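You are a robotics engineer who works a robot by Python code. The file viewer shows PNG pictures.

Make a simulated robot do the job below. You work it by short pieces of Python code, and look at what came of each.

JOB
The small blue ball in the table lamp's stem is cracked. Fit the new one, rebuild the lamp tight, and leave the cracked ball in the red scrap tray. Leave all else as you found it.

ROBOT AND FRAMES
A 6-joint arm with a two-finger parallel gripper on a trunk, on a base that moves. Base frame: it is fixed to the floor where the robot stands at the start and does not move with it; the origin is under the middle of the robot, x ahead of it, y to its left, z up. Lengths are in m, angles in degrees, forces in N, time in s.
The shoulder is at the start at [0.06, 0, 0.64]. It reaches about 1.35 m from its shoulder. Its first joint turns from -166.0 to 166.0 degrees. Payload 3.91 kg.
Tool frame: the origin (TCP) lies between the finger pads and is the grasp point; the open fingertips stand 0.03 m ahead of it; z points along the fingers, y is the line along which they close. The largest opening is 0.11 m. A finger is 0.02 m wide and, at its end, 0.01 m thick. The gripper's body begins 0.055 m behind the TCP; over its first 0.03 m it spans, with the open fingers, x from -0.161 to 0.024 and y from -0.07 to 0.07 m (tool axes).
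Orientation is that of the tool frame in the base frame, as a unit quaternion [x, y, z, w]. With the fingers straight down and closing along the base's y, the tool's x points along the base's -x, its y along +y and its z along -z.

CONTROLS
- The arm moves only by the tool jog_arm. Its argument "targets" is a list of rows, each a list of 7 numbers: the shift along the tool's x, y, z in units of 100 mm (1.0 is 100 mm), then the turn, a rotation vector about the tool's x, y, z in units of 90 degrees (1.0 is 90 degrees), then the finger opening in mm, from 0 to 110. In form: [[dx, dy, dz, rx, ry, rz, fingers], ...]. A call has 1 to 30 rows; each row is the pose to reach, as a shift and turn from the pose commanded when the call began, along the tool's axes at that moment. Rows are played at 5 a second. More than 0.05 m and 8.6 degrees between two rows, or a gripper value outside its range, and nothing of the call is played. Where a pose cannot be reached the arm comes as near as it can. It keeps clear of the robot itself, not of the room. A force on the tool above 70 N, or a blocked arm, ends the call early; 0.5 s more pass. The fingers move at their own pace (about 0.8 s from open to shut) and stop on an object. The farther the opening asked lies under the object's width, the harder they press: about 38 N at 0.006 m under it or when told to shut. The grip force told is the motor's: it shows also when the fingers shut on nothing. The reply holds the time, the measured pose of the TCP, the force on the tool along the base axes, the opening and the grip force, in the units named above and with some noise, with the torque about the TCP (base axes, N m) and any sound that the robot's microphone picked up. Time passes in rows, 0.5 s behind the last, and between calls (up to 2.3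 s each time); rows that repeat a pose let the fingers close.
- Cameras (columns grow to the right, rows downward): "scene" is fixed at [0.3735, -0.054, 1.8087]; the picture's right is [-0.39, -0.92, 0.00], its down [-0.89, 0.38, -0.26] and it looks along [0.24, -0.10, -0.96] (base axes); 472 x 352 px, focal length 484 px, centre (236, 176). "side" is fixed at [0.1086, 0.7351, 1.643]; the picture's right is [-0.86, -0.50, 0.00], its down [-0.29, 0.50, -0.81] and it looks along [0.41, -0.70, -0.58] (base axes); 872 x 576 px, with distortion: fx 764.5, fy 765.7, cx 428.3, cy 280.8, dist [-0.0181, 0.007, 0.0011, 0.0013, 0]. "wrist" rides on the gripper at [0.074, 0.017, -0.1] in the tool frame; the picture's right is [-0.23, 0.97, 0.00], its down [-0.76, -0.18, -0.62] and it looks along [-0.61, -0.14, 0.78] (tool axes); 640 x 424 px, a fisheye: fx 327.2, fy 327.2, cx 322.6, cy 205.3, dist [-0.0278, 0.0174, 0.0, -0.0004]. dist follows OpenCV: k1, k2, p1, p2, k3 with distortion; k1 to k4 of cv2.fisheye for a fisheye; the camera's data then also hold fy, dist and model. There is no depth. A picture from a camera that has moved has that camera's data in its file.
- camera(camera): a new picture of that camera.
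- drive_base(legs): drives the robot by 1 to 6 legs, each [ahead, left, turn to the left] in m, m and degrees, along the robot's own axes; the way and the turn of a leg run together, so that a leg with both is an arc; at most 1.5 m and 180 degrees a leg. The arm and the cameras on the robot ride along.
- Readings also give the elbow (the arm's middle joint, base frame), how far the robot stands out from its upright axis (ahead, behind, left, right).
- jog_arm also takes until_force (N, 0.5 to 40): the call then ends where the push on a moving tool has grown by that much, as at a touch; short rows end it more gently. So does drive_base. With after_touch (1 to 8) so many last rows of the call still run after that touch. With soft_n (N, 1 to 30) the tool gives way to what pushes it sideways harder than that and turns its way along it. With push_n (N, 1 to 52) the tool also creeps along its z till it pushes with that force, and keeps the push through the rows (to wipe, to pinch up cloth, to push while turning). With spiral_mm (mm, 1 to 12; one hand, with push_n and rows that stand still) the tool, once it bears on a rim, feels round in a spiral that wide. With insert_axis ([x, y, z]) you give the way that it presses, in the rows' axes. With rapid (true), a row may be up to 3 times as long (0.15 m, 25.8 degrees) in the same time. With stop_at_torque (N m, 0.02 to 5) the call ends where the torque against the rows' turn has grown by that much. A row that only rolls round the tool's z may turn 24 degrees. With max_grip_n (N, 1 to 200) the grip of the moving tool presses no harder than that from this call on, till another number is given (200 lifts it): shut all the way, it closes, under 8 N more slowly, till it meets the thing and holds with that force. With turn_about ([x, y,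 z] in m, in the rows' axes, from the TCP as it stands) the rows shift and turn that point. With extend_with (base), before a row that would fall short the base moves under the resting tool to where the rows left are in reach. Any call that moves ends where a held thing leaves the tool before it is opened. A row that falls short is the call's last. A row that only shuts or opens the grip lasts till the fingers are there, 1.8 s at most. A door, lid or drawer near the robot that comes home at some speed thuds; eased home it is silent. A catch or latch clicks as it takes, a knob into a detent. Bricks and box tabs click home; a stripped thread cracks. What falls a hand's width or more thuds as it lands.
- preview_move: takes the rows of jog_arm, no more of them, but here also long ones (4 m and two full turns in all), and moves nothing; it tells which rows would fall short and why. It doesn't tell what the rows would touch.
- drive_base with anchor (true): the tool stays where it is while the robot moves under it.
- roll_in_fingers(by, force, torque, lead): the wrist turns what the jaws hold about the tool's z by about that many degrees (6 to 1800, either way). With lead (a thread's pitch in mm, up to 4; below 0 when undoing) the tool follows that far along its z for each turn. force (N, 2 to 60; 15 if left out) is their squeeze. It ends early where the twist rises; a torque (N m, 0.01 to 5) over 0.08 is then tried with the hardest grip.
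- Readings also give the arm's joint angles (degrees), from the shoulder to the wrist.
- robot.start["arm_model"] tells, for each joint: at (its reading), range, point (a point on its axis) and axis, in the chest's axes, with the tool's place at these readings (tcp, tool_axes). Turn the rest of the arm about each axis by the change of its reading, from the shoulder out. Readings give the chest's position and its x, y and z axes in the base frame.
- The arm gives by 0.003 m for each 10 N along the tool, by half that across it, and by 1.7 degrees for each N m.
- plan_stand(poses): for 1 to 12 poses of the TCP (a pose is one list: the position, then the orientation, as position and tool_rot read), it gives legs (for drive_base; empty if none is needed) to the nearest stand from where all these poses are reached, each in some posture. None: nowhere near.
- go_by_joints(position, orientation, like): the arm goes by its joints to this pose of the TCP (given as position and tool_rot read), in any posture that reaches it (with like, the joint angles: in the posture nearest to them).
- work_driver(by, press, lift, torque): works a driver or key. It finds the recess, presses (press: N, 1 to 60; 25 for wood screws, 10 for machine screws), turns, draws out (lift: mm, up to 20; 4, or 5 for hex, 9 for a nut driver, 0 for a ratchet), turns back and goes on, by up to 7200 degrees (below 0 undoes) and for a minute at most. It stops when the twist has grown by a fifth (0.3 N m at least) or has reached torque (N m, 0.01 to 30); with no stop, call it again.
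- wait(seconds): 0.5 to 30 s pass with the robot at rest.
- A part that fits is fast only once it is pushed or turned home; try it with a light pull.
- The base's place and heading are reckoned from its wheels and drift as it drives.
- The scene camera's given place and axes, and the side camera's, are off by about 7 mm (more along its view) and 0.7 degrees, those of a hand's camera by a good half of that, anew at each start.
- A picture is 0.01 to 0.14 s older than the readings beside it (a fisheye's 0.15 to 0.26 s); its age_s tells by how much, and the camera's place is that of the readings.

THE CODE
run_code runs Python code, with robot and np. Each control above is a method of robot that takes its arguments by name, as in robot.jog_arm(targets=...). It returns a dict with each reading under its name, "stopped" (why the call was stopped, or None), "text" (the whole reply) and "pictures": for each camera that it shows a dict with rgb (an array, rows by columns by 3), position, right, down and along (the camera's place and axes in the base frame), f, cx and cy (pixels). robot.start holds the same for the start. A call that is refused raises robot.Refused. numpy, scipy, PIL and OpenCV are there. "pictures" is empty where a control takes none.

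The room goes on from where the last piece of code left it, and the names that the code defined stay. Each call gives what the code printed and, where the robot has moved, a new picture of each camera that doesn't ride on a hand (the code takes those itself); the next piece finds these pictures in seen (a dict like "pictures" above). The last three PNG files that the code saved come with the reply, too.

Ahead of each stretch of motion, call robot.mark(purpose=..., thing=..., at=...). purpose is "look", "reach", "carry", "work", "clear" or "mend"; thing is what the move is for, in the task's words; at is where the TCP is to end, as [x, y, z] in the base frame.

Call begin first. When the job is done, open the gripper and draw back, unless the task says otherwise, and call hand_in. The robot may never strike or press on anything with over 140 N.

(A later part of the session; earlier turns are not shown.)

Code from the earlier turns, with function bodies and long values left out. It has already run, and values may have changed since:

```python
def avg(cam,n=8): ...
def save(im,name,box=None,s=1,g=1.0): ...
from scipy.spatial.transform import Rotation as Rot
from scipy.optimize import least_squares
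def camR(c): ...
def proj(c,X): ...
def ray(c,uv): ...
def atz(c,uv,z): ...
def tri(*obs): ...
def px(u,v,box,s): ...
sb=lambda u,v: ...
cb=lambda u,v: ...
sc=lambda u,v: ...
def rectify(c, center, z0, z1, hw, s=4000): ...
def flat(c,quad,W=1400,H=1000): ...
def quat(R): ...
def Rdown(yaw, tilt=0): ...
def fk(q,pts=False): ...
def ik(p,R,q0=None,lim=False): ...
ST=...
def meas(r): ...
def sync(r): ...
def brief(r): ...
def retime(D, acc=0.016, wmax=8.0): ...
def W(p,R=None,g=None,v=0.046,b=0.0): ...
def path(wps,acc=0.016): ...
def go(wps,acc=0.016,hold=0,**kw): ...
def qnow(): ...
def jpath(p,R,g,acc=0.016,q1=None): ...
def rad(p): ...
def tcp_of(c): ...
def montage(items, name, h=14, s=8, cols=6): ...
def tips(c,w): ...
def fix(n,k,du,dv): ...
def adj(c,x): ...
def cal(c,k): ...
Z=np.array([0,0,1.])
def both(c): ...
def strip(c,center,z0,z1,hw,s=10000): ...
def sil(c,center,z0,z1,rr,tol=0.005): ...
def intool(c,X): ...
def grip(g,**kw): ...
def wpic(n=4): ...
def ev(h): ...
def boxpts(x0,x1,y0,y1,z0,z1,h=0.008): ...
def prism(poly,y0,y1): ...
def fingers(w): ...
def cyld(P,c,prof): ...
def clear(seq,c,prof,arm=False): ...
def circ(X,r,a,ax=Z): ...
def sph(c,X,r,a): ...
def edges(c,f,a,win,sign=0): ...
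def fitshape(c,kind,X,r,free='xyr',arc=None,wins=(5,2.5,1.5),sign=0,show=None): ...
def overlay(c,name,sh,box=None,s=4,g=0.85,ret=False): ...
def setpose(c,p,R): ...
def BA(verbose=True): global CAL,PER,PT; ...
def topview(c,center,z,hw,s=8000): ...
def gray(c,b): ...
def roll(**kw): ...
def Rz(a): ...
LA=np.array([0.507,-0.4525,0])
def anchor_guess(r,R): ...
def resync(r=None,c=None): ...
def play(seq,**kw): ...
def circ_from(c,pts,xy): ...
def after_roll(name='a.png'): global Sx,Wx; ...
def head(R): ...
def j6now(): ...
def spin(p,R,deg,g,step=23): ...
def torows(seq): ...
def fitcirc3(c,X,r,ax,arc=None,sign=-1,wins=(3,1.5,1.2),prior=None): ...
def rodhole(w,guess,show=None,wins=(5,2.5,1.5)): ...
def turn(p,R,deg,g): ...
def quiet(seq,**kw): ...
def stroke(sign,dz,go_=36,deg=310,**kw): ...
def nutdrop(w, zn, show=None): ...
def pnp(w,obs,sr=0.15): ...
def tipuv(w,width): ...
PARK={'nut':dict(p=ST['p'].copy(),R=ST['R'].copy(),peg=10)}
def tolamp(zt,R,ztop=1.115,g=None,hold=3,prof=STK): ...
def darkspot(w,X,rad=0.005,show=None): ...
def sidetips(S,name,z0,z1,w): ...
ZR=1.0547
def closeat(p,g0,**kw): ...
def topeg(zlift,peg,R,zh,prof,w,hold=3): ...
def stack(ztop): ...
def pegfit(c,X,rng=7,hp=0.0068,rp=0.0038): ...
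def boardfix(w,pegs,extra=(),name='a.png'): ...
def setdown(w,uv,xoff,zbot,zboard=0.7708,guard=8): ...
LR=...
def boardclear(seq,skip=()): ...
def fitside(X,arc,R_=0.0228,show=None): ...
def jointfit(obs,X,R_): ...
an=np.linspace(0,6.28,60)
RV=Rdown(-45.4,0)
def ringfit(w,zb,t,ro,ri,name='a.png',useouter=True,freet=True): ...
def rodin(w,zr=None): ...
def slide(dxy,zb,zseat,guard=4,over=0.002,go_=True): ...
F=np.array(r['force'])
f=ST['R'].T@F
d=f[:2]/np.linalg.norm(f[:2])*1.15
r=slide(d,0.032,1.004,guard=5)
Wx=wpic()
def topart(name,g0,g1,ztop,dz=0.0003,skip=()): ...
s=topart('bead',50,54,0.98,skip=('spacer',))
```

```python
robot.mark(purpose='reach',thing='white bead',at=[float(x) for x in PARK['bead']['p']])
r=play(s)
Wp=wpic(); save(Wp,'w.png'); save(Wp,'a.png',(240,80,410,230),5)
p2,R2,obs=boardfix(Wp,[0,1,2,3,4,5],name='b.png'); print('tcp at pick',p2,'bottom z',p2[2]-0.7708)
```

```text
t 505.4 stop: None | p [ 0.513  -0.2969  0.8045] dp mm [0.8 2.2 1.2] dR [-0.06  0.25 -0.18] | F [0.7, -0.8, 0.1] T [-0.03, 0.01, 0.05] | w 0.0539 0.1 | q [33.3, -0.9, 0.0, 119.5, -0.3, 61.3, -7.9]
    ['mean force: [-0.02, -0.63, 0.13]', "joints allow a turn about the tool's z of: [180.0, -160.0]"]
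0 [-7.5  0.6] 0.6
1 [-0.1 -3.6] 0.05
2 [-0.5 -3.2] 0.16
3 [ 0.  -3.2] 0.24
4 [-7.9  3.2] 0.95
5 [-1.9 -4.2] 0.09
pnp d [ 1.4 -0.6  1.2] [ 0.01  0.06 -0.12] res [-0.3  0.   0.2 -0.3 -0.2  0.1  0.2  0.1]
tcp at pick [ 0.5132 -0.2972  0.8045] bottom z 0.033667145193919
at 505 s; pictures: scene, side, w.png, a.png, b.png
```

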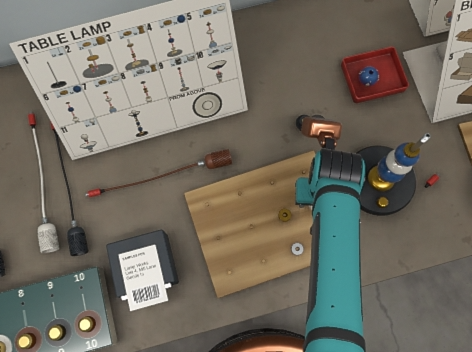

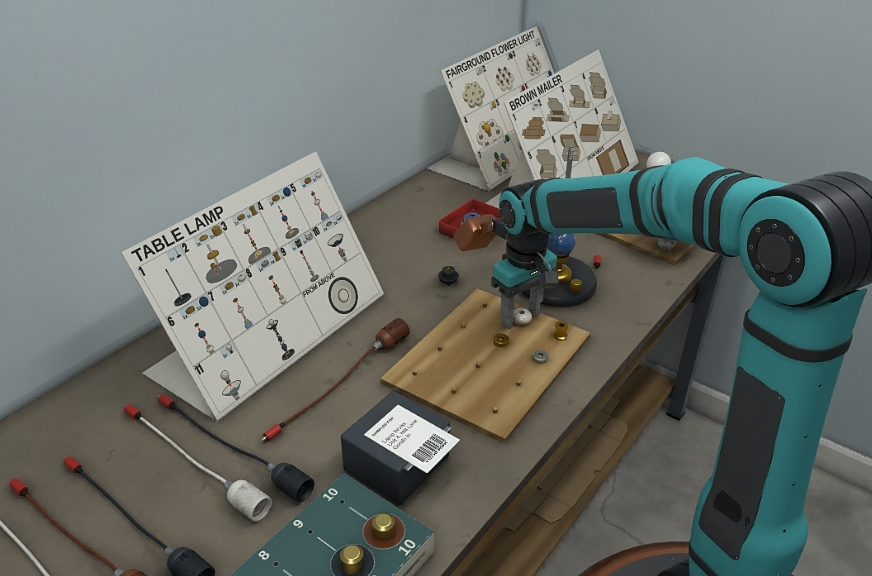

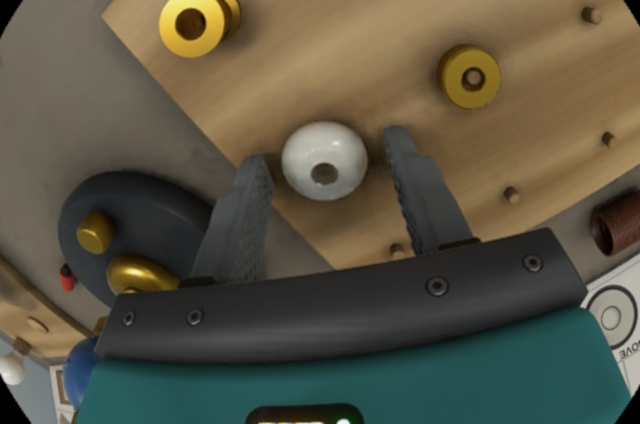

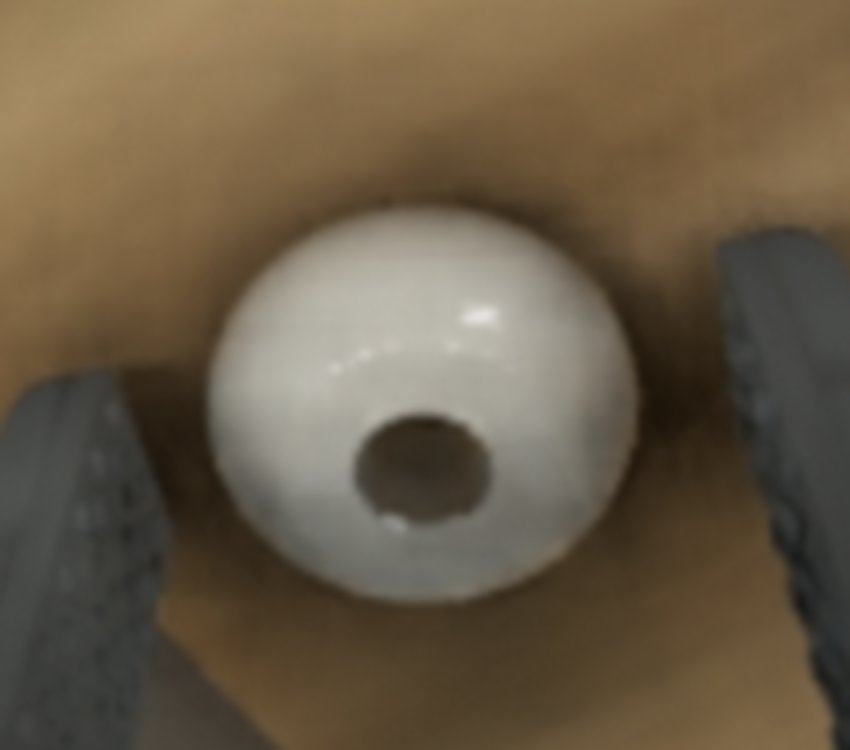

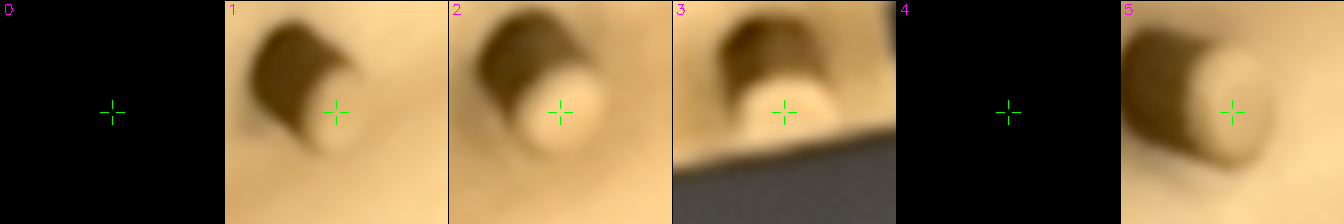

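```python
r=grip(0,max_grip_n=26); 
s=tolamp(1.140,RV,ztop=1.145,prof=stack(0.98))
robot.mark(purpose='carry',thing='white bead',at=[float(LR[0]),float(LR[1]),1.0145])
r=play(s)
Wh=wpic(8); save(Wh,'w.png'); save(Wh,'a.png',(260,60,390,210),6,0.8)
X=rodin(Wh); print(Wh['rep'][0]); c=cal(Wh,'W'); vb=fitshape(c,'s',LR+Z*0.9505,0.0228,'xyr',arc=[(-30,50),(130,210)]); print(vb,intool(Wh,vb[0][:3]))
```

```text
t 506.6 stop: None | p [ 0.5129 -0.297   0.8043] dp mm [0.7 2.1 1. ] dR [-0.36 -0.04 -0.18] | F [-0.4, 0.2, -0.7] T [-0.01, 0.03, 0.01] | w 0.0363 25.5 | q [33.3, -0.9, 0.0, 119.6, -0.1, 61.0, -8.1]
    ['mean force: [-0.18, -0.07, 0.21]', "joints allow a turn about the tool's z of: [180.0, -160.0]"]
14 [48 44 94 80] [44 52 68 89 84 79 73 77 69 63 61 64 61 54]
t 510.0 stop: None | p [ 0.5069 -0.4532  1.1414] dp mm [-0.8  0.8  1.4] dR [0.26 0.02 0.22] | F [0.4, 0.1, -0.9] T [0.02, 0.0, 0.01] | w 0.0363 25.4 | q [45.5, 5.0, 0.0, 76.9, 0.1, 98.1, -0.3]
    ['mean force: [0.11, 0.22, -0.48]', "joints allow a turn about the tool's z of: [170.0, -170.0]"]
rod [ 0.5076 -0.4542  1.0547] tool [-0.05 -0.24 85.3 ]
[ 0.5076 -0.4539  1.142 ]
(array([ 0.5081, -0.4555,  0.9505,  0.023 ]), 0.15) [-0.0013 -0.0008  0.1895]
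at 510 s; pictures: scene, side, w.png, a.png
```

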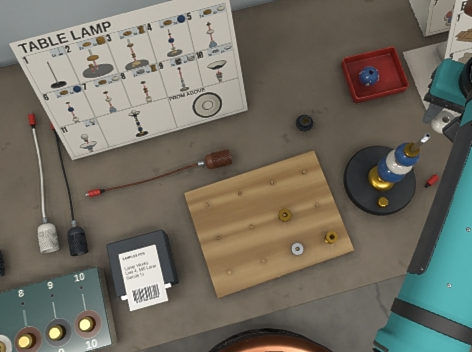

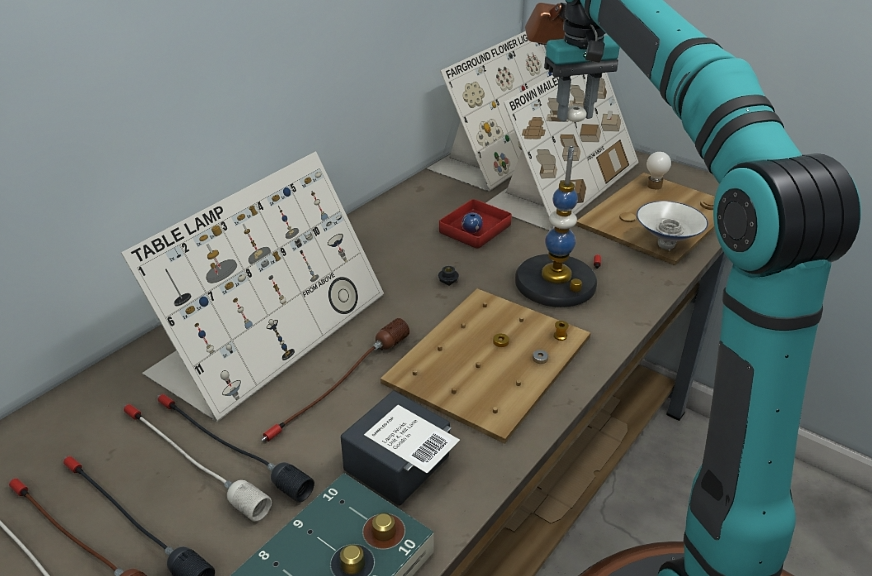

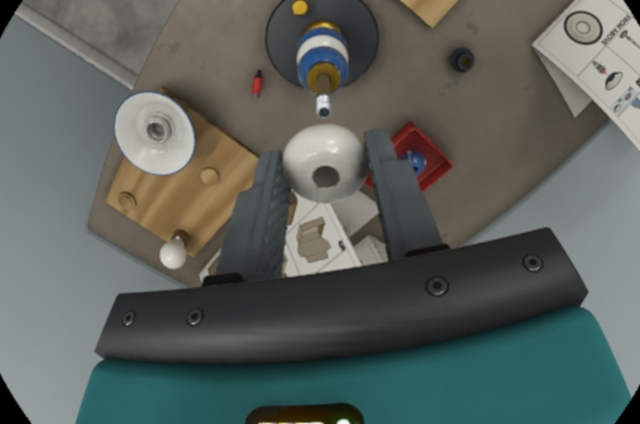

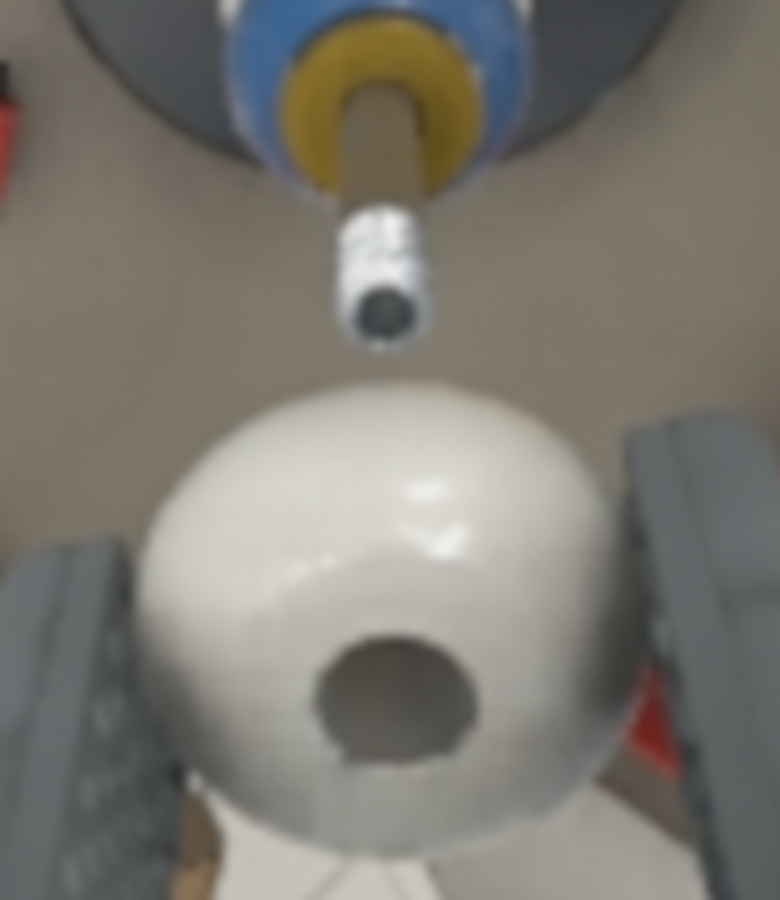

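```python
c=cal(Wh,'W'); p,R=tcp_of(Wh)
def ellsil(c,X,a_,b_,a):
    S=np.array([1,1,a_/b_]); c2=dict(c); c2['position']=X+(c['position']-X)*S
    return X+(sph(c2,X,a_,a)-X)/S
for h in(0.020,0.022,0.024):
    zb=0.0337; vt,e=fitshape(c,'c',p+R@np.array([0,0,zb-h]),0.0054,'xyr',wins=(8,4,2,1.5))
    v=np.array([0,0,0.0184,0.014]); a=np.radians(np.r_[np.arange(25,156,4),np.arange(205,336,4)])
    F=lambda v,a: ellsil(c,p+R@np.array([v[0],v[1],zb-h/2]),v[2],v[3],a)
    for win in(6,3,1.5):
        E,nn,g=edges(c,lambda a:F(v,a),a,win,0); s_=least_squares(lambda x:((proj(c,F(x,a))-E)*nn).sum(1),v,loss='cauchy',f_scale=0.3,x_scale=0.001); v=s_.x
    print(h,'top',np.round(intool(Wh,vt[:3])*1000,2),round(vt[3]*1000,2),e,'sil',np.round(v*1000,2),np.median(abs(s_.fun)).round(2))
overlay(c,'a.png',[(proj(c,F(v,an)),E),(proj(c,circ(vt[:3],vt[3],an)),None)],s=7)
Sx=avg('side',12); Cx=avg('scene',12); cs=cal(Sx,'S'); cc=cal(Cx,'C'); save(Sx,'b.png',(550,90,600,170),12); save(Cx,'c.png',(415,100,465,150),14)
```

```text
0.02 top [ 0.52  0.04 13.7 ] 5.55 0.25 sil [ 0.36 -0.05 19.03 12.79] 0.18
0.022 top [ 1.85  0.29 11.7 ] 5.43 0.25 sil [ 0.96  0.07 18.87 12.71] 0.21
0.024 top [3.14 0.57 9.7 ] 5.35 0.26 sil [ 1.55  0.19 18.76 12.43] 0.18
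at 510 s; pictures: a.png, b.png, c.png
```

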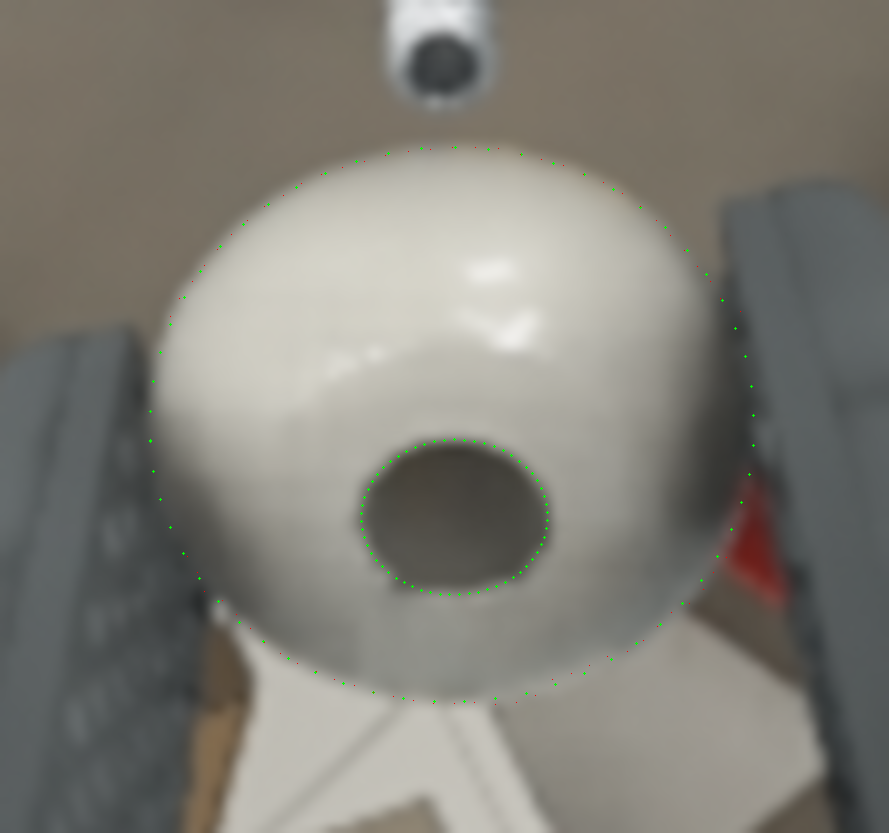

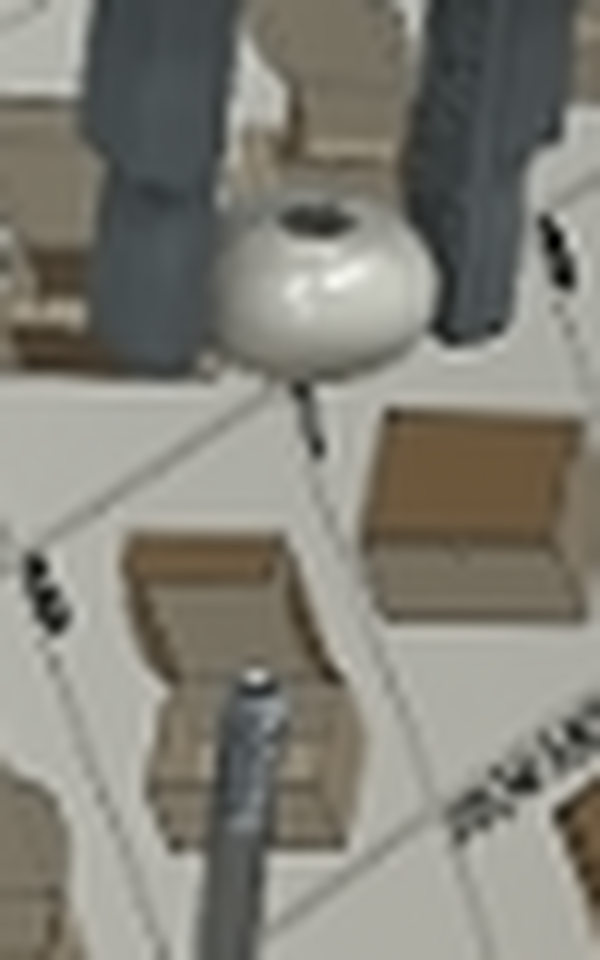

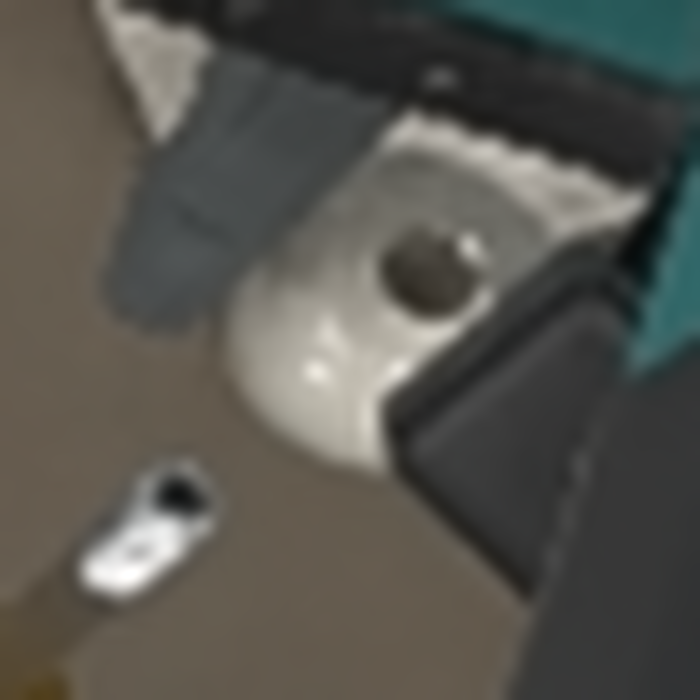

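```python
A_,e1=tri((cs,(575.8,107.75)),(cc,(445.36,118.86))); B_,e2=tri((cs,(570.9,146.5)),(cc,(427.36,134.8)))
print(A_,e1,B_,e2,'rod-bead in tool',np.round(RV.T@(B_-A_)*1000,2))
print(sil(cs,LA,0.99,1.03,0.0047,0.003),sil(cs,LA,1.035,1.05,0.0047,0.003))
```

```text
[ 0.5058 -0.452   1.1287] [0.0001 0.0001] [ 0.5067 -0.4524  1.0563] [0.0002 0.0002] rod-bead in tool [-0.94  0.42 72.38]
(array([ 0.5065, -0.4527,  0.    ]), np.float64(0.009199999999999944)) (array([ 0.5063, -0.4527,  0.    ]), np.float64(0.00979999999999994))
at 510 s; pictures: none, as the robot has not moved
```

```python
ZR=1.0555
r=slide((-0.3,0.0),0.0337,1.0135,guard=4.5)
Wx=wpic(); save(Wx,'w.png')
```

```text
t 514.5 stop: stopped in row 8: the force on the tool changed by as much as was asked; the commanded pose now lies on the row's line, as far along as the tool got | p [ 0.5084 -0.453   1.0695] dp mm [ 0.5  1.2 58. ] dR [0.15 0.06 0.22] | F [-1.8, -0.8, -1.2] T [-0.06, 0.02, -0.01] | w 0.0363 25.4 | q [45.3, 3.9, 0.0, 85.9, 0.0, 90.2, -0.2]
    ["joints allow a turn about the tool's z of: [170.0, -170.0]", "stopped in row 8: the force on the tool changed by as much as was asked; the commanded pose now lies on the row's line, as far along as the tool got"]
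now [ 0.5079 -0.4542  1.0695]
at 514 s; pictures: scene, side, w.png
```

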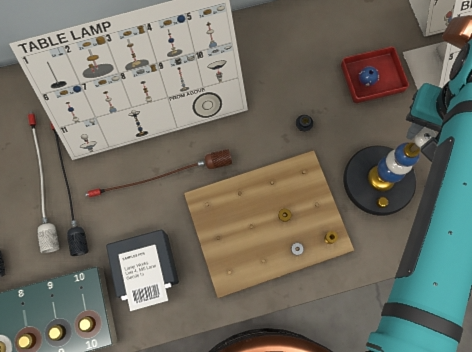

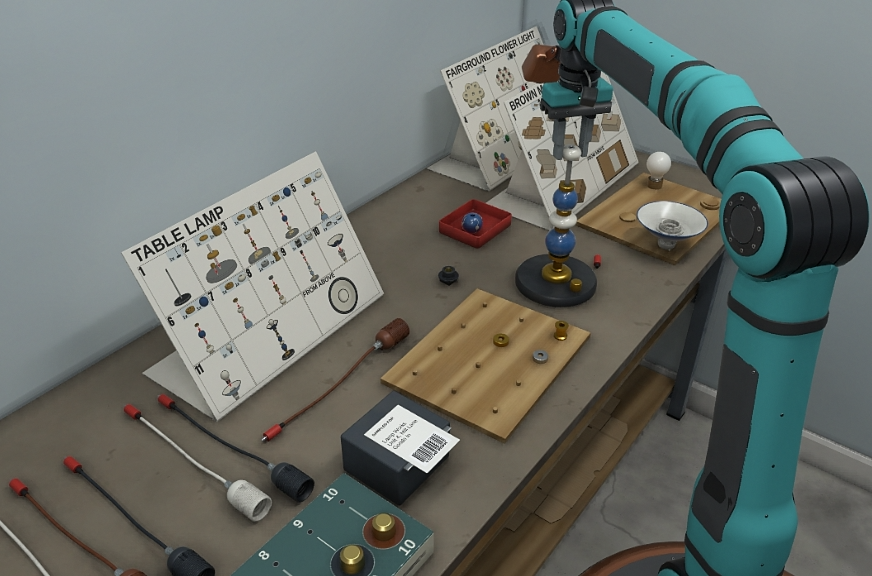

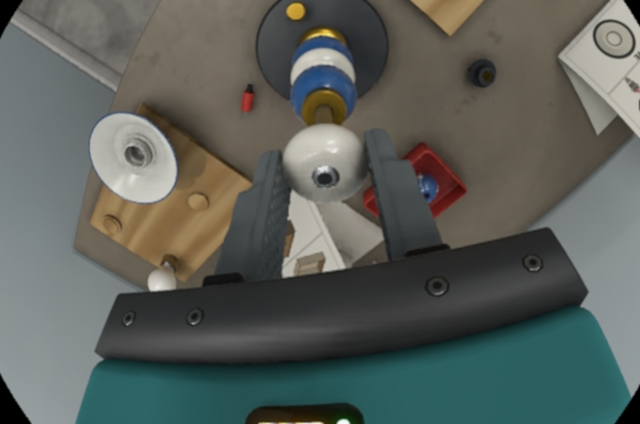

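```python
def cont(r,zseat,mm=0.7,guard=6,over=0.002):
    F=np.array(r['force']); d=np.r_[F[:2]/np.linalg.norm(F[:2])*mm/1000,0]; p=ST['p']+d; R=ST['R']; P=lambda z:(np.array([p[0],p[1],z]),R,0)
    zs=[p[2]-0.001,p[2]-0.004]; zs=[z for z in zs if z>zseat+0.002]
    if zs and zs[-1]-zseat>0.008:
        n=int(np.ceil((zs[-1]-zseat-0.005)/0.04)); zs+=list(np.linspace(zs[-1],zseat+0.005,n+1)[1:])
    zs+=[zseat+0.002,zseat,zseat-over]
    r=play([P(z) for z in zs],until_force=guard); print('now',ST['p']); return r
r=cont(r,1.0135,0.8)
Wx=wpic(); save(Wx,'w.png')
```

```text
t 515.7 stop: stopped in row 3: the force on the tool changed by as much as was asked; the commanded pose now lies on the row's line, as far along as the tool got | p [ 0.5066 -0.4538  1.0681] dp mm [-0.6  0.7 56.6] dR [0.15 0.06 0.37] | F [0.7, 1.0, -0.4] T [0.01, -0.02, 0.0] | w 0.0363 24.9 | q [45.5, 3.9, 0.0, 85.9, 0.1, 90.2, -0.4]
    ["joints allow a turn about the tool's z of: [170.0, -170.0]", "stopped in row 3: the force on the tool changed by as much as was asked; the commanded pose now lies on the row's line, as far along as the tool got"]
now [ 0.5072 -0.4545  1.0681]
at 516 s; pictures: scene, side, w.png
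```

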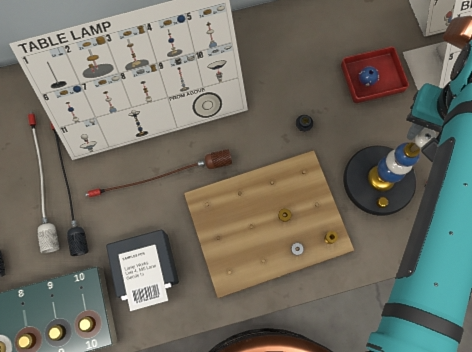

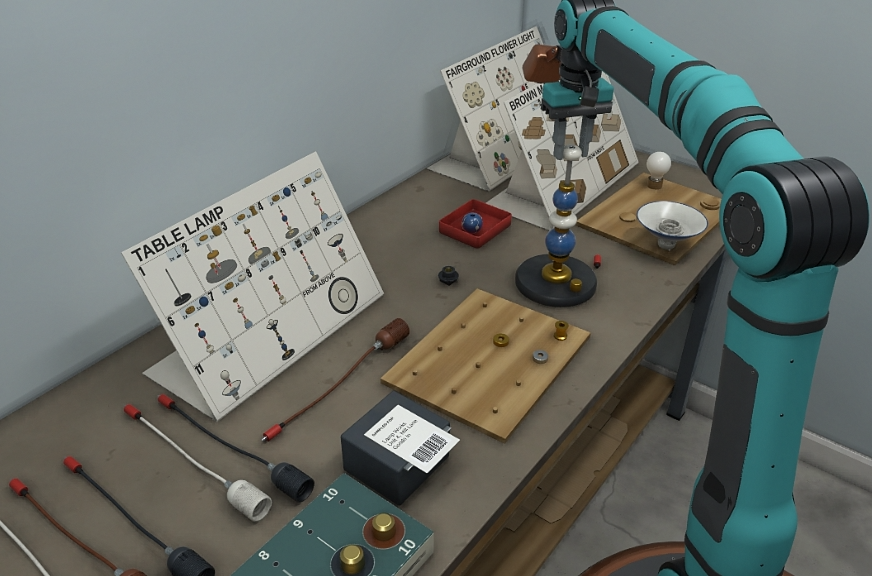

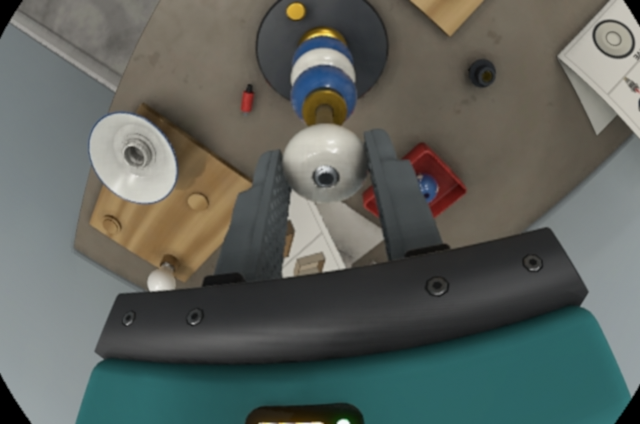

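```python
Wx=wpic(10); Sx=avg('side',16); cs=cal(Sx,'S'); print(Wx['rep'][0])
A=np.hstack([Wh['rgb'][115:210,280:372],Wx['rgb'][115:210,280:372]]); save(A,'a.png',None,7)
save(Sx,'b.png',(550,130,595,200),13)
c=cal(Wx,'W'); print(sil(cs,LA,0.99,1.02,0.0047,0.003))
zz=1.0556; sh=[]
print(fitshape(c,'c',LR+Z*zz,0.0031,'xyr',wins=(3,1.5),show=sh)); print(fitshape(c,'c',LR+Z*(zz-0.001),0.0055,'xyr',wins=(1.5,1.2),show=sh,sign=0)); overlay(c,'c.png',sh,s=14)
```

```text
[ 0.5087 -0.4546  1.0692]
(array([ 0.5065, -0.4527,  0.    ]), np.float64(0.009199999999999944))
(array([ 0.5069, -0.4541,  1.0556,  0.0031]), 0.1)
(array([ 0.5074, -0.454 ,  1.0546,  0.0052]), 0.23)
at 516 s; pictures: a.png, b.png, c.png
```

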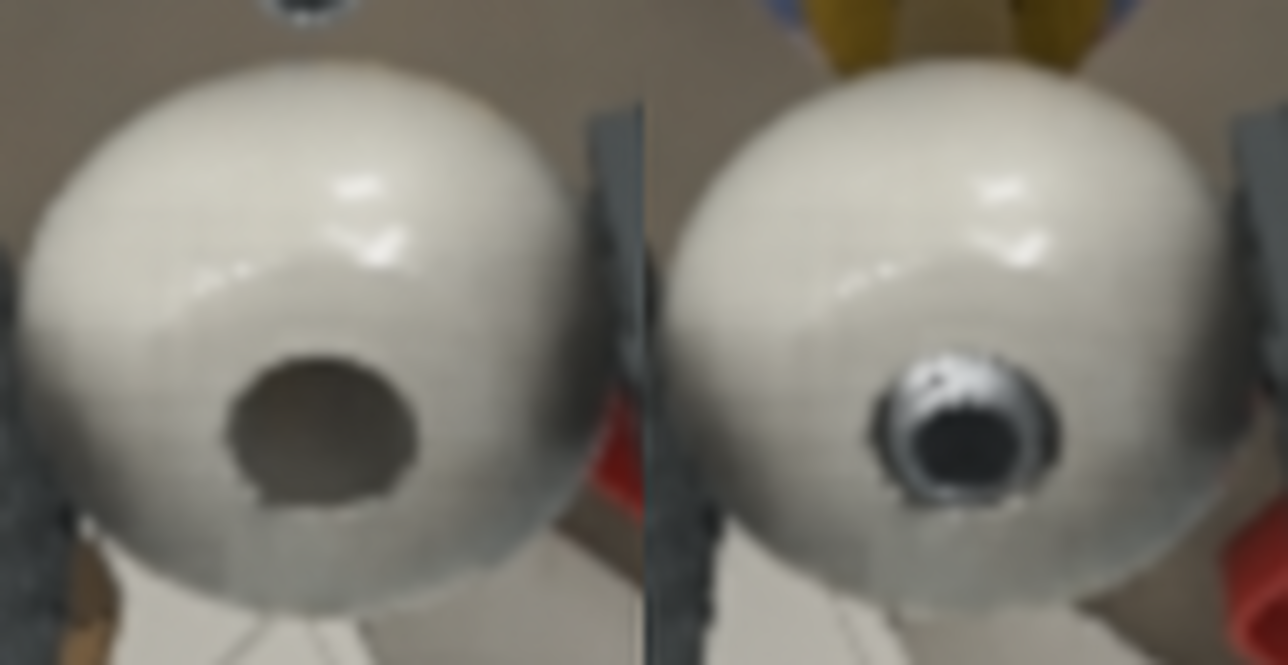

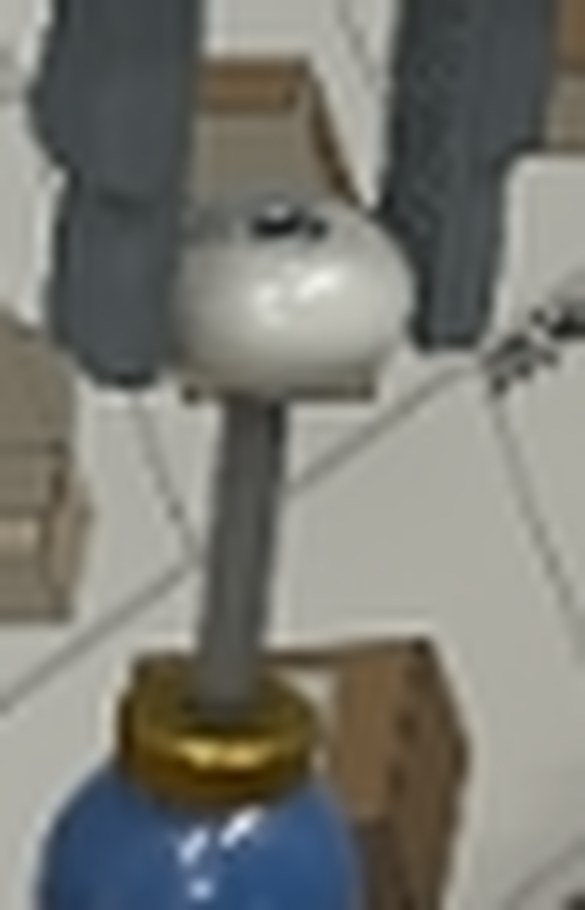

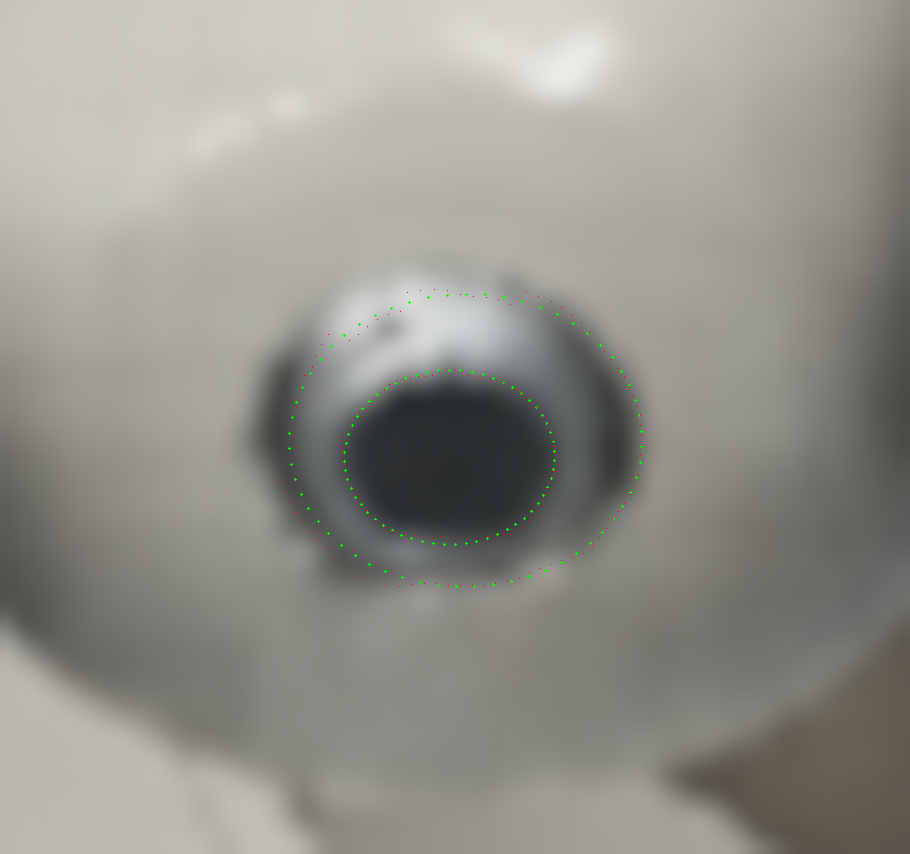

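```python
r=robot.jog_arm(targets=[[0,0,0,0,0,0,0]]*2,push_n=5,spiral_mm=1)
print(r['text'])
Wx=avg('wrist',4); save(Wx,'w.png')
```

```text
t: 523.9
position: [0.5069, -0.4534, 1.0154]
tool_rot: [0.386, 0.922, 0.0, -0.001]
force: [1.0, -0.2, 7.2]
mean force: [0.74, 0.0, 0.51]
wrist_torque: [0.01, 0.08, 0.01]
gripper_width: 0.0363
gripper_force: 24.9
joint angles: [45.5, 3.8, 0.0, 91.7, 0.0, 84.5, 0.1]
elbow: [0.1232, -0.0601, 1.2257]
joints allow a turn about the tool's z of: [170.0, -170.0]
the tool went since the first touch: [0.0003, -0.0003, -0.0542]
robot x, y, heading: [-0.0021, 0.0008, -0.2]
stands out: [0.652, 0.305, 0.305, 0.587]
chest position: [0.0627, -0.0004, 0.6389]
chest axes: [[1.0, 0.0001, -0.0024], [-0.0001, 1.0, 0.0014], [0.0024, -0.0014, 1.0]]
at 524 s; pictures: scene, side, w.png
```

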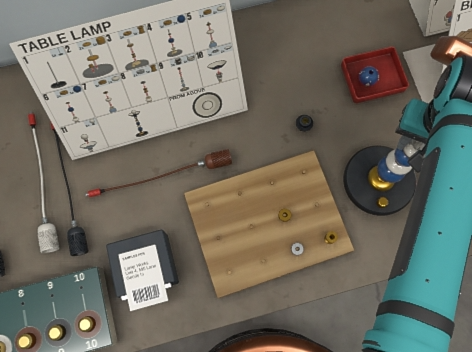

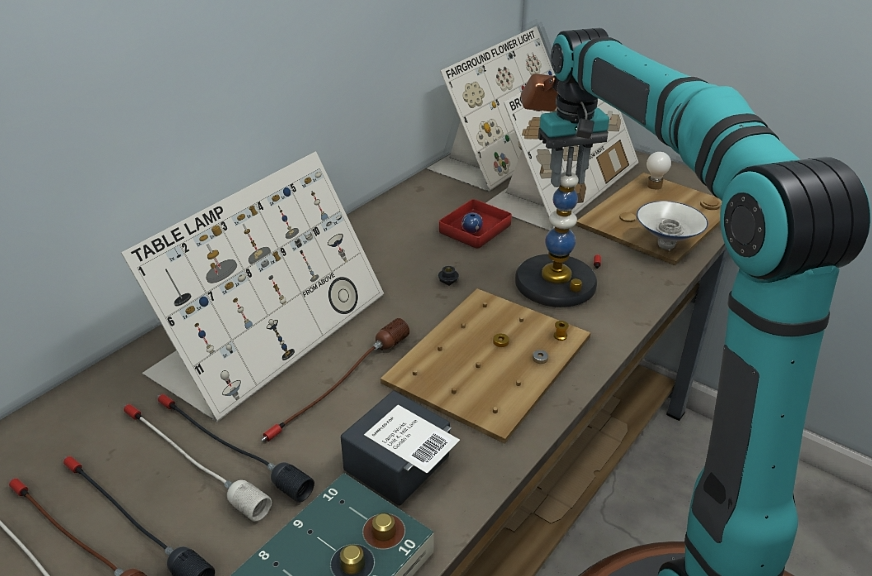

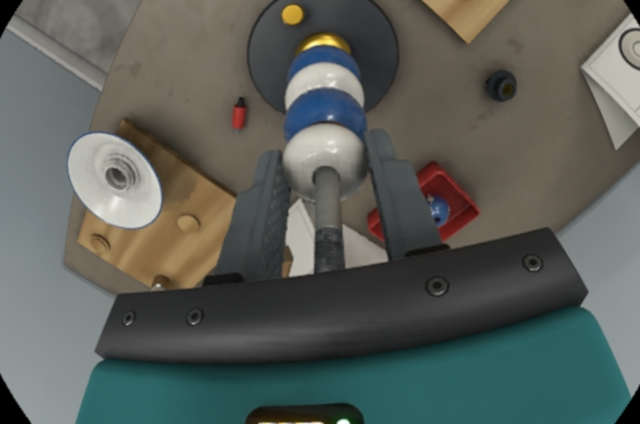

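```python
ST['p']=np.array([0.5075,-0.4548,1.013]); ST['last']=r
robot.mark(purpose='clear',thing='white bead',at=[float(x) for x in ST['p']-ev(-45.4)*0.07+Z*0.02])
r=grip(52); zs=[r['position'][2]]+[tcp_of(robot.camera(camera='wrist')['pictures']['wrist'])[0][2] for i in range(3)]; print(zs)
ST['p'][2]=np.mean(zs[:2])
s=topart('cap',52,44,1.002,skip=('spacer','bead'))
```

```text
t 525.5 stop: None | p [ 0.507  -0.4549  1.0138] dp mm [-0.5 -0.1  0.8] dR [ 0.24  0.27 -0.4 ] | F [-0.3, 0.3, 0.4] T [-0.01, 0.02, -0.01] | w 0.0521 0.0 | q [45.5, 3.8, 0.0, 91.6, 0.0, 84.6, 0.1]
    ['mean force: [0.19, 0.24, 0.27]', "joints allow a turn about the tool's z of: [170.0, -170.0]"]
[1.0138, np.float64(1.0139755875486114), np.float64(1.0139755875486114), np.float64(1.0139755875486114)]
15 [ 17   6  86 109] [17 28 34 44 41 42] [  6   8  21  38  47  58  82 101] {'nut': 52, 'bobbin': 54}
at 526 s; pictures: scene, side
```

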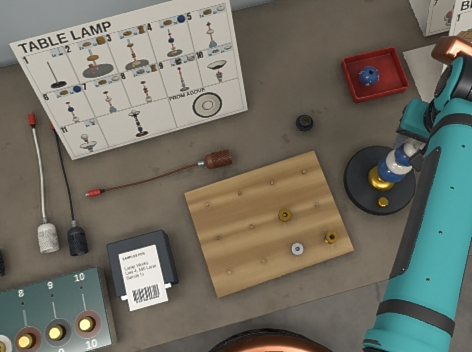

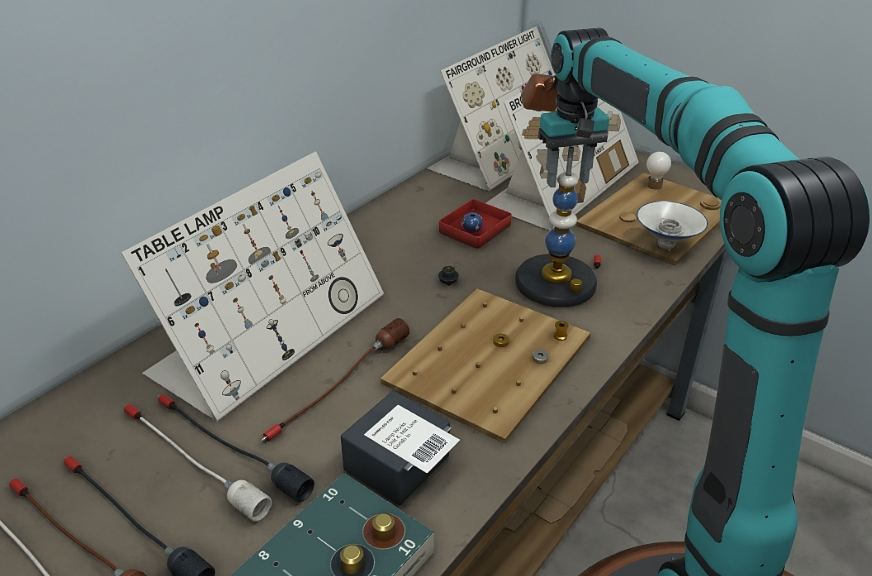

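```python
s=topart('cap',52,44,1.002,dz=0.001,skip=('spacer','bead'))
robot.mark(purpose='reach',thing='upper brass ring',at=[float(x) for x in PARK['cap']['p']])
r=play(s)
Wp=wpic(); save(Wp,'w.png'); save(Wp,'a.png',(240,80,410,230),5)
p2,R2,obs=boardfix(Wp,[0,1,2,3,4,5,7],name='b.png'); print('tcp at pick',p2,'bottom z',p2[2]-0.7708)
```

```text
15 [ 17   6  86 109] [17 28 34 44 41 41] [  6   8  20  38  47  58  81 100] {'nut': 52, 'bobbin': 55}
t 529.0 stop: None | p [ 0.5172 -0.2243  0.8025] dp mm [-0.1  1.1 -0.8] dR [-0.26  0.51 -0.15] | F [0.2, -1.4, 1.3] T [0.03, -0.05, -0.07] | w 0.0436 0.0 | q [26.0, -3.7, 0.0, 122.8, -0.3, 61.1, -5.6]
    ['mean force: [0.34, -0.39, 1.2]', "joints allow a turn about the tool's z of: [170.0, -160.0]"]
0 [4.  0.5] 0.12
1 [3.  1.9] 0.06
2 [-0.2  1.6] 0.67
3 [ 3.  -7.6] 0.62
4 [ 3.6 -1.1] 0.08
5 [ 1.8 -0.4] 0.2
7 [-1.5  2.5] 0.15
pnp d [ 0.9 -0.2 -2.7] [-0.06  0.15 -0.25] res [-0.4  0.1 -0.4 -0.2  0.1 -0.2  0.6  0.1 -0.2 -0. ]
tcp at pick [ 0.5178 -0.223   0.8006] bottom z 0.029821511761491837
at 529 s; pictures: scene, side, w.png, a.png, b.png
```

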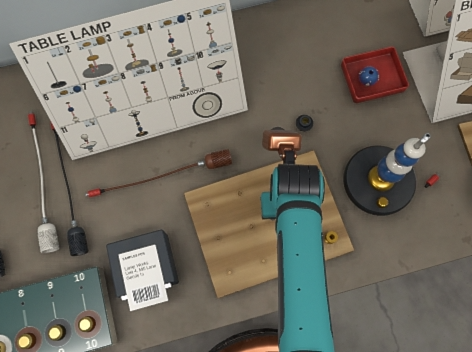

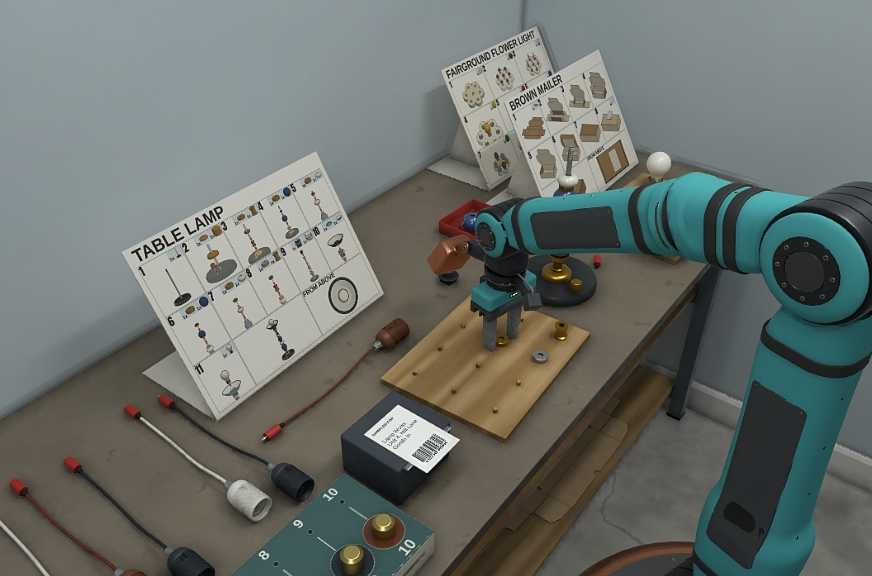

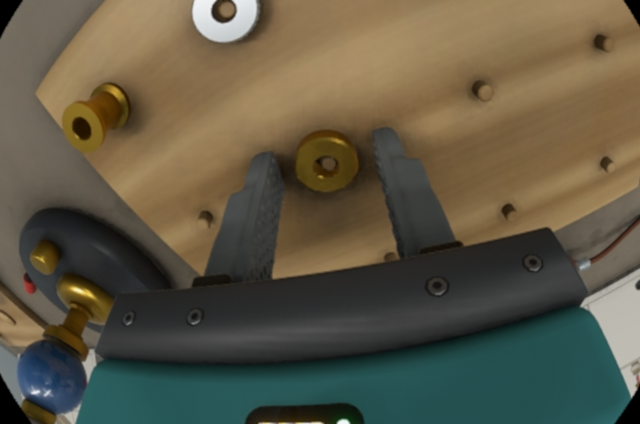

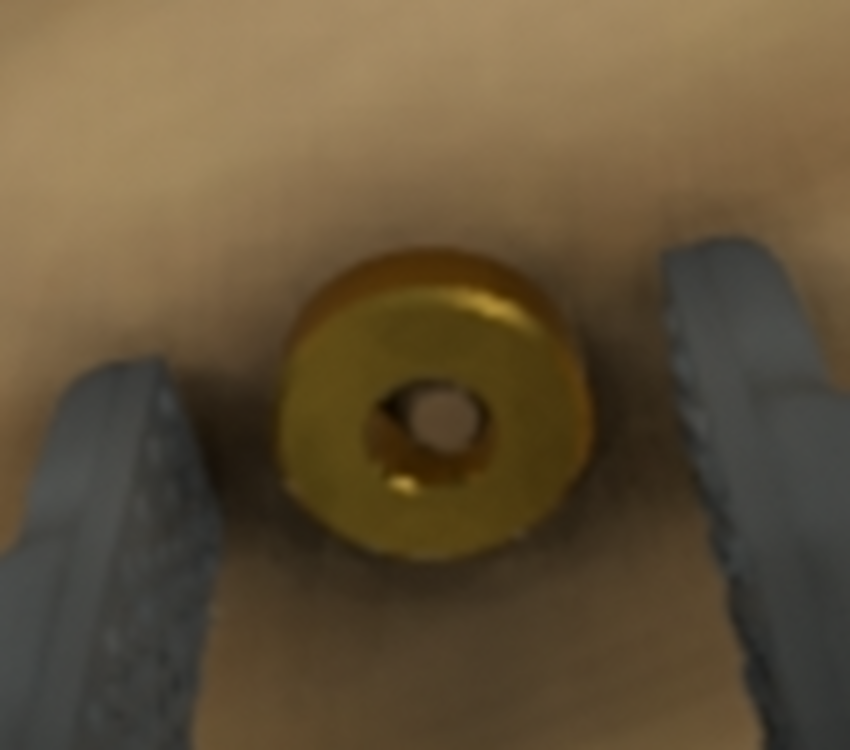

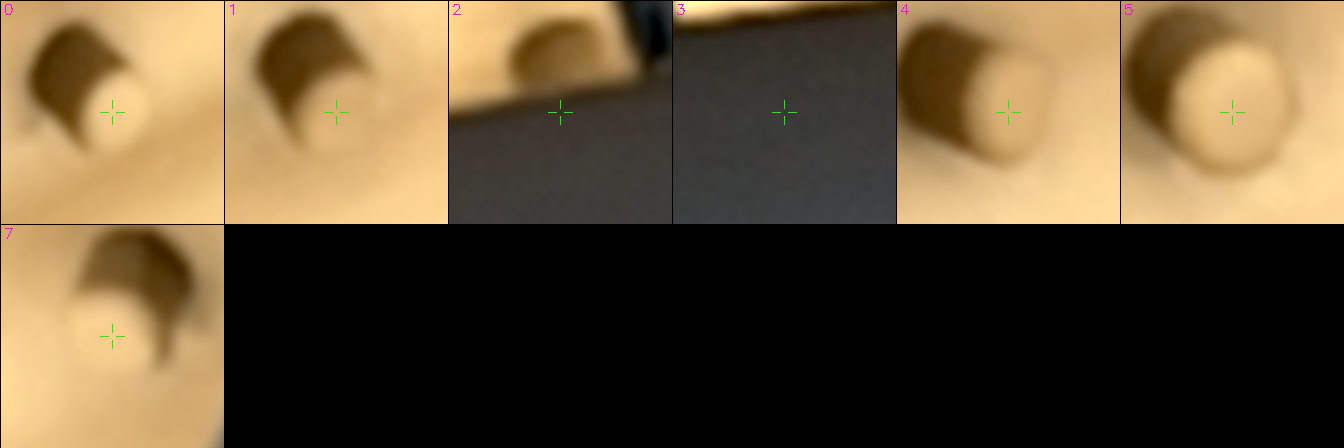

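```python
ST['p'][2]-=0.002
r=closeat(ST['p']+Z*0.002,44,max_grip_n=22)
Wp2=wpic(); p2,R2,obs=boardfix(Wp2,[0,1,4,5,7],name='b.png'); zb=p2[2]-0.7708; print('tcp at pick',p2,'bottom z',zb)
s=tolamp(1.130,RV,ztop=1.14,prof=stack(1.002))
robot.mark(purpose='carry',thing='upper brass ring',at=[float(LR[0]),float(LR[1]),1.033])
r=play(s)
Wh=wpic(8); save(Wh,'w.png')
v=ringfit(Wh,zb-0.0004,0.0078,0.0141,0.0053); X=rodin(Wh); print(Wh['rep'][0])
Sx=avg('side',12); Cx=avg('scene',12); cs=cal(Sx,'S'); cc=cal(Cx,'C'); save(Sx,'b.png',(550,100,600,160),14); save(Cx,'c.png',(415,100,465,150),14)
```

```text
t 530.7 stop: None | p [ 0.5161 -0.2246  0.8035] dp mm [-1.2  0.8  0.2] dR [ 0.21  0.54 -0.17] | F [0.2, 1.4, 0.3] T [0.04, 0.03, -0.03] | w 0.0267 22.2 | q [26.1, -3.7, 0.0, 122.7, -0.2, 61.4, -5.8]
    ["joints allow a turn about the tool's z of: [170.0, -160.0]"]
0 [3.5 1. ] 0.12
1 [2.9 2.6] 0.07
4 [ 3.  -0.1] 0.07
5 [1.8 1.2] 0.18
7 [-0.6  3.9] 0.15
pnp d [ 0.   0.  -2.6] [ 0.02  0.14 -0.33] res [-0.4  0.2 -0.4 -0.2  0.2 -0.   0.4  0.  -0.1 -0.1]
tcp at pick [ 0.5169 -0.2228  0.8007] bottom z 0.029900702288694236
15 [100  44  94 151] [116 121 131 141 152 140 130 121 114  97  73  58  60  51  44]
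t 534.4 stop: None | p [ 0.5094 -0.4533  1.1279] dp mm [ 1.7  0.7 -2.1] dR [ 0.03  0.36 -0.03] | F [0.1, -0.8, -0.4] T [0.0, -0.01, 0.03] | w 0.0267 22.7 | q [45.3, 4.9, 0.0, 78.4, -0.3, 96.8, 0.1]
    ['mean force: [0.51, -0.42, -0.87]', "joints allow a turn about the tool's z of: [170.0, -170.0]"]
ring x,y,t,ro,ri [-0.22  0.07  7.41 14.03  5.2 ] 0.12
rod [ 0.5073 -0.455   1.0555] tool [-0.43 -0.97 74.5 ]
[ 0.5102 -0.4537  1.1283]
at 534 s; pictures: scene, side, a.png, b.png, c.png
```

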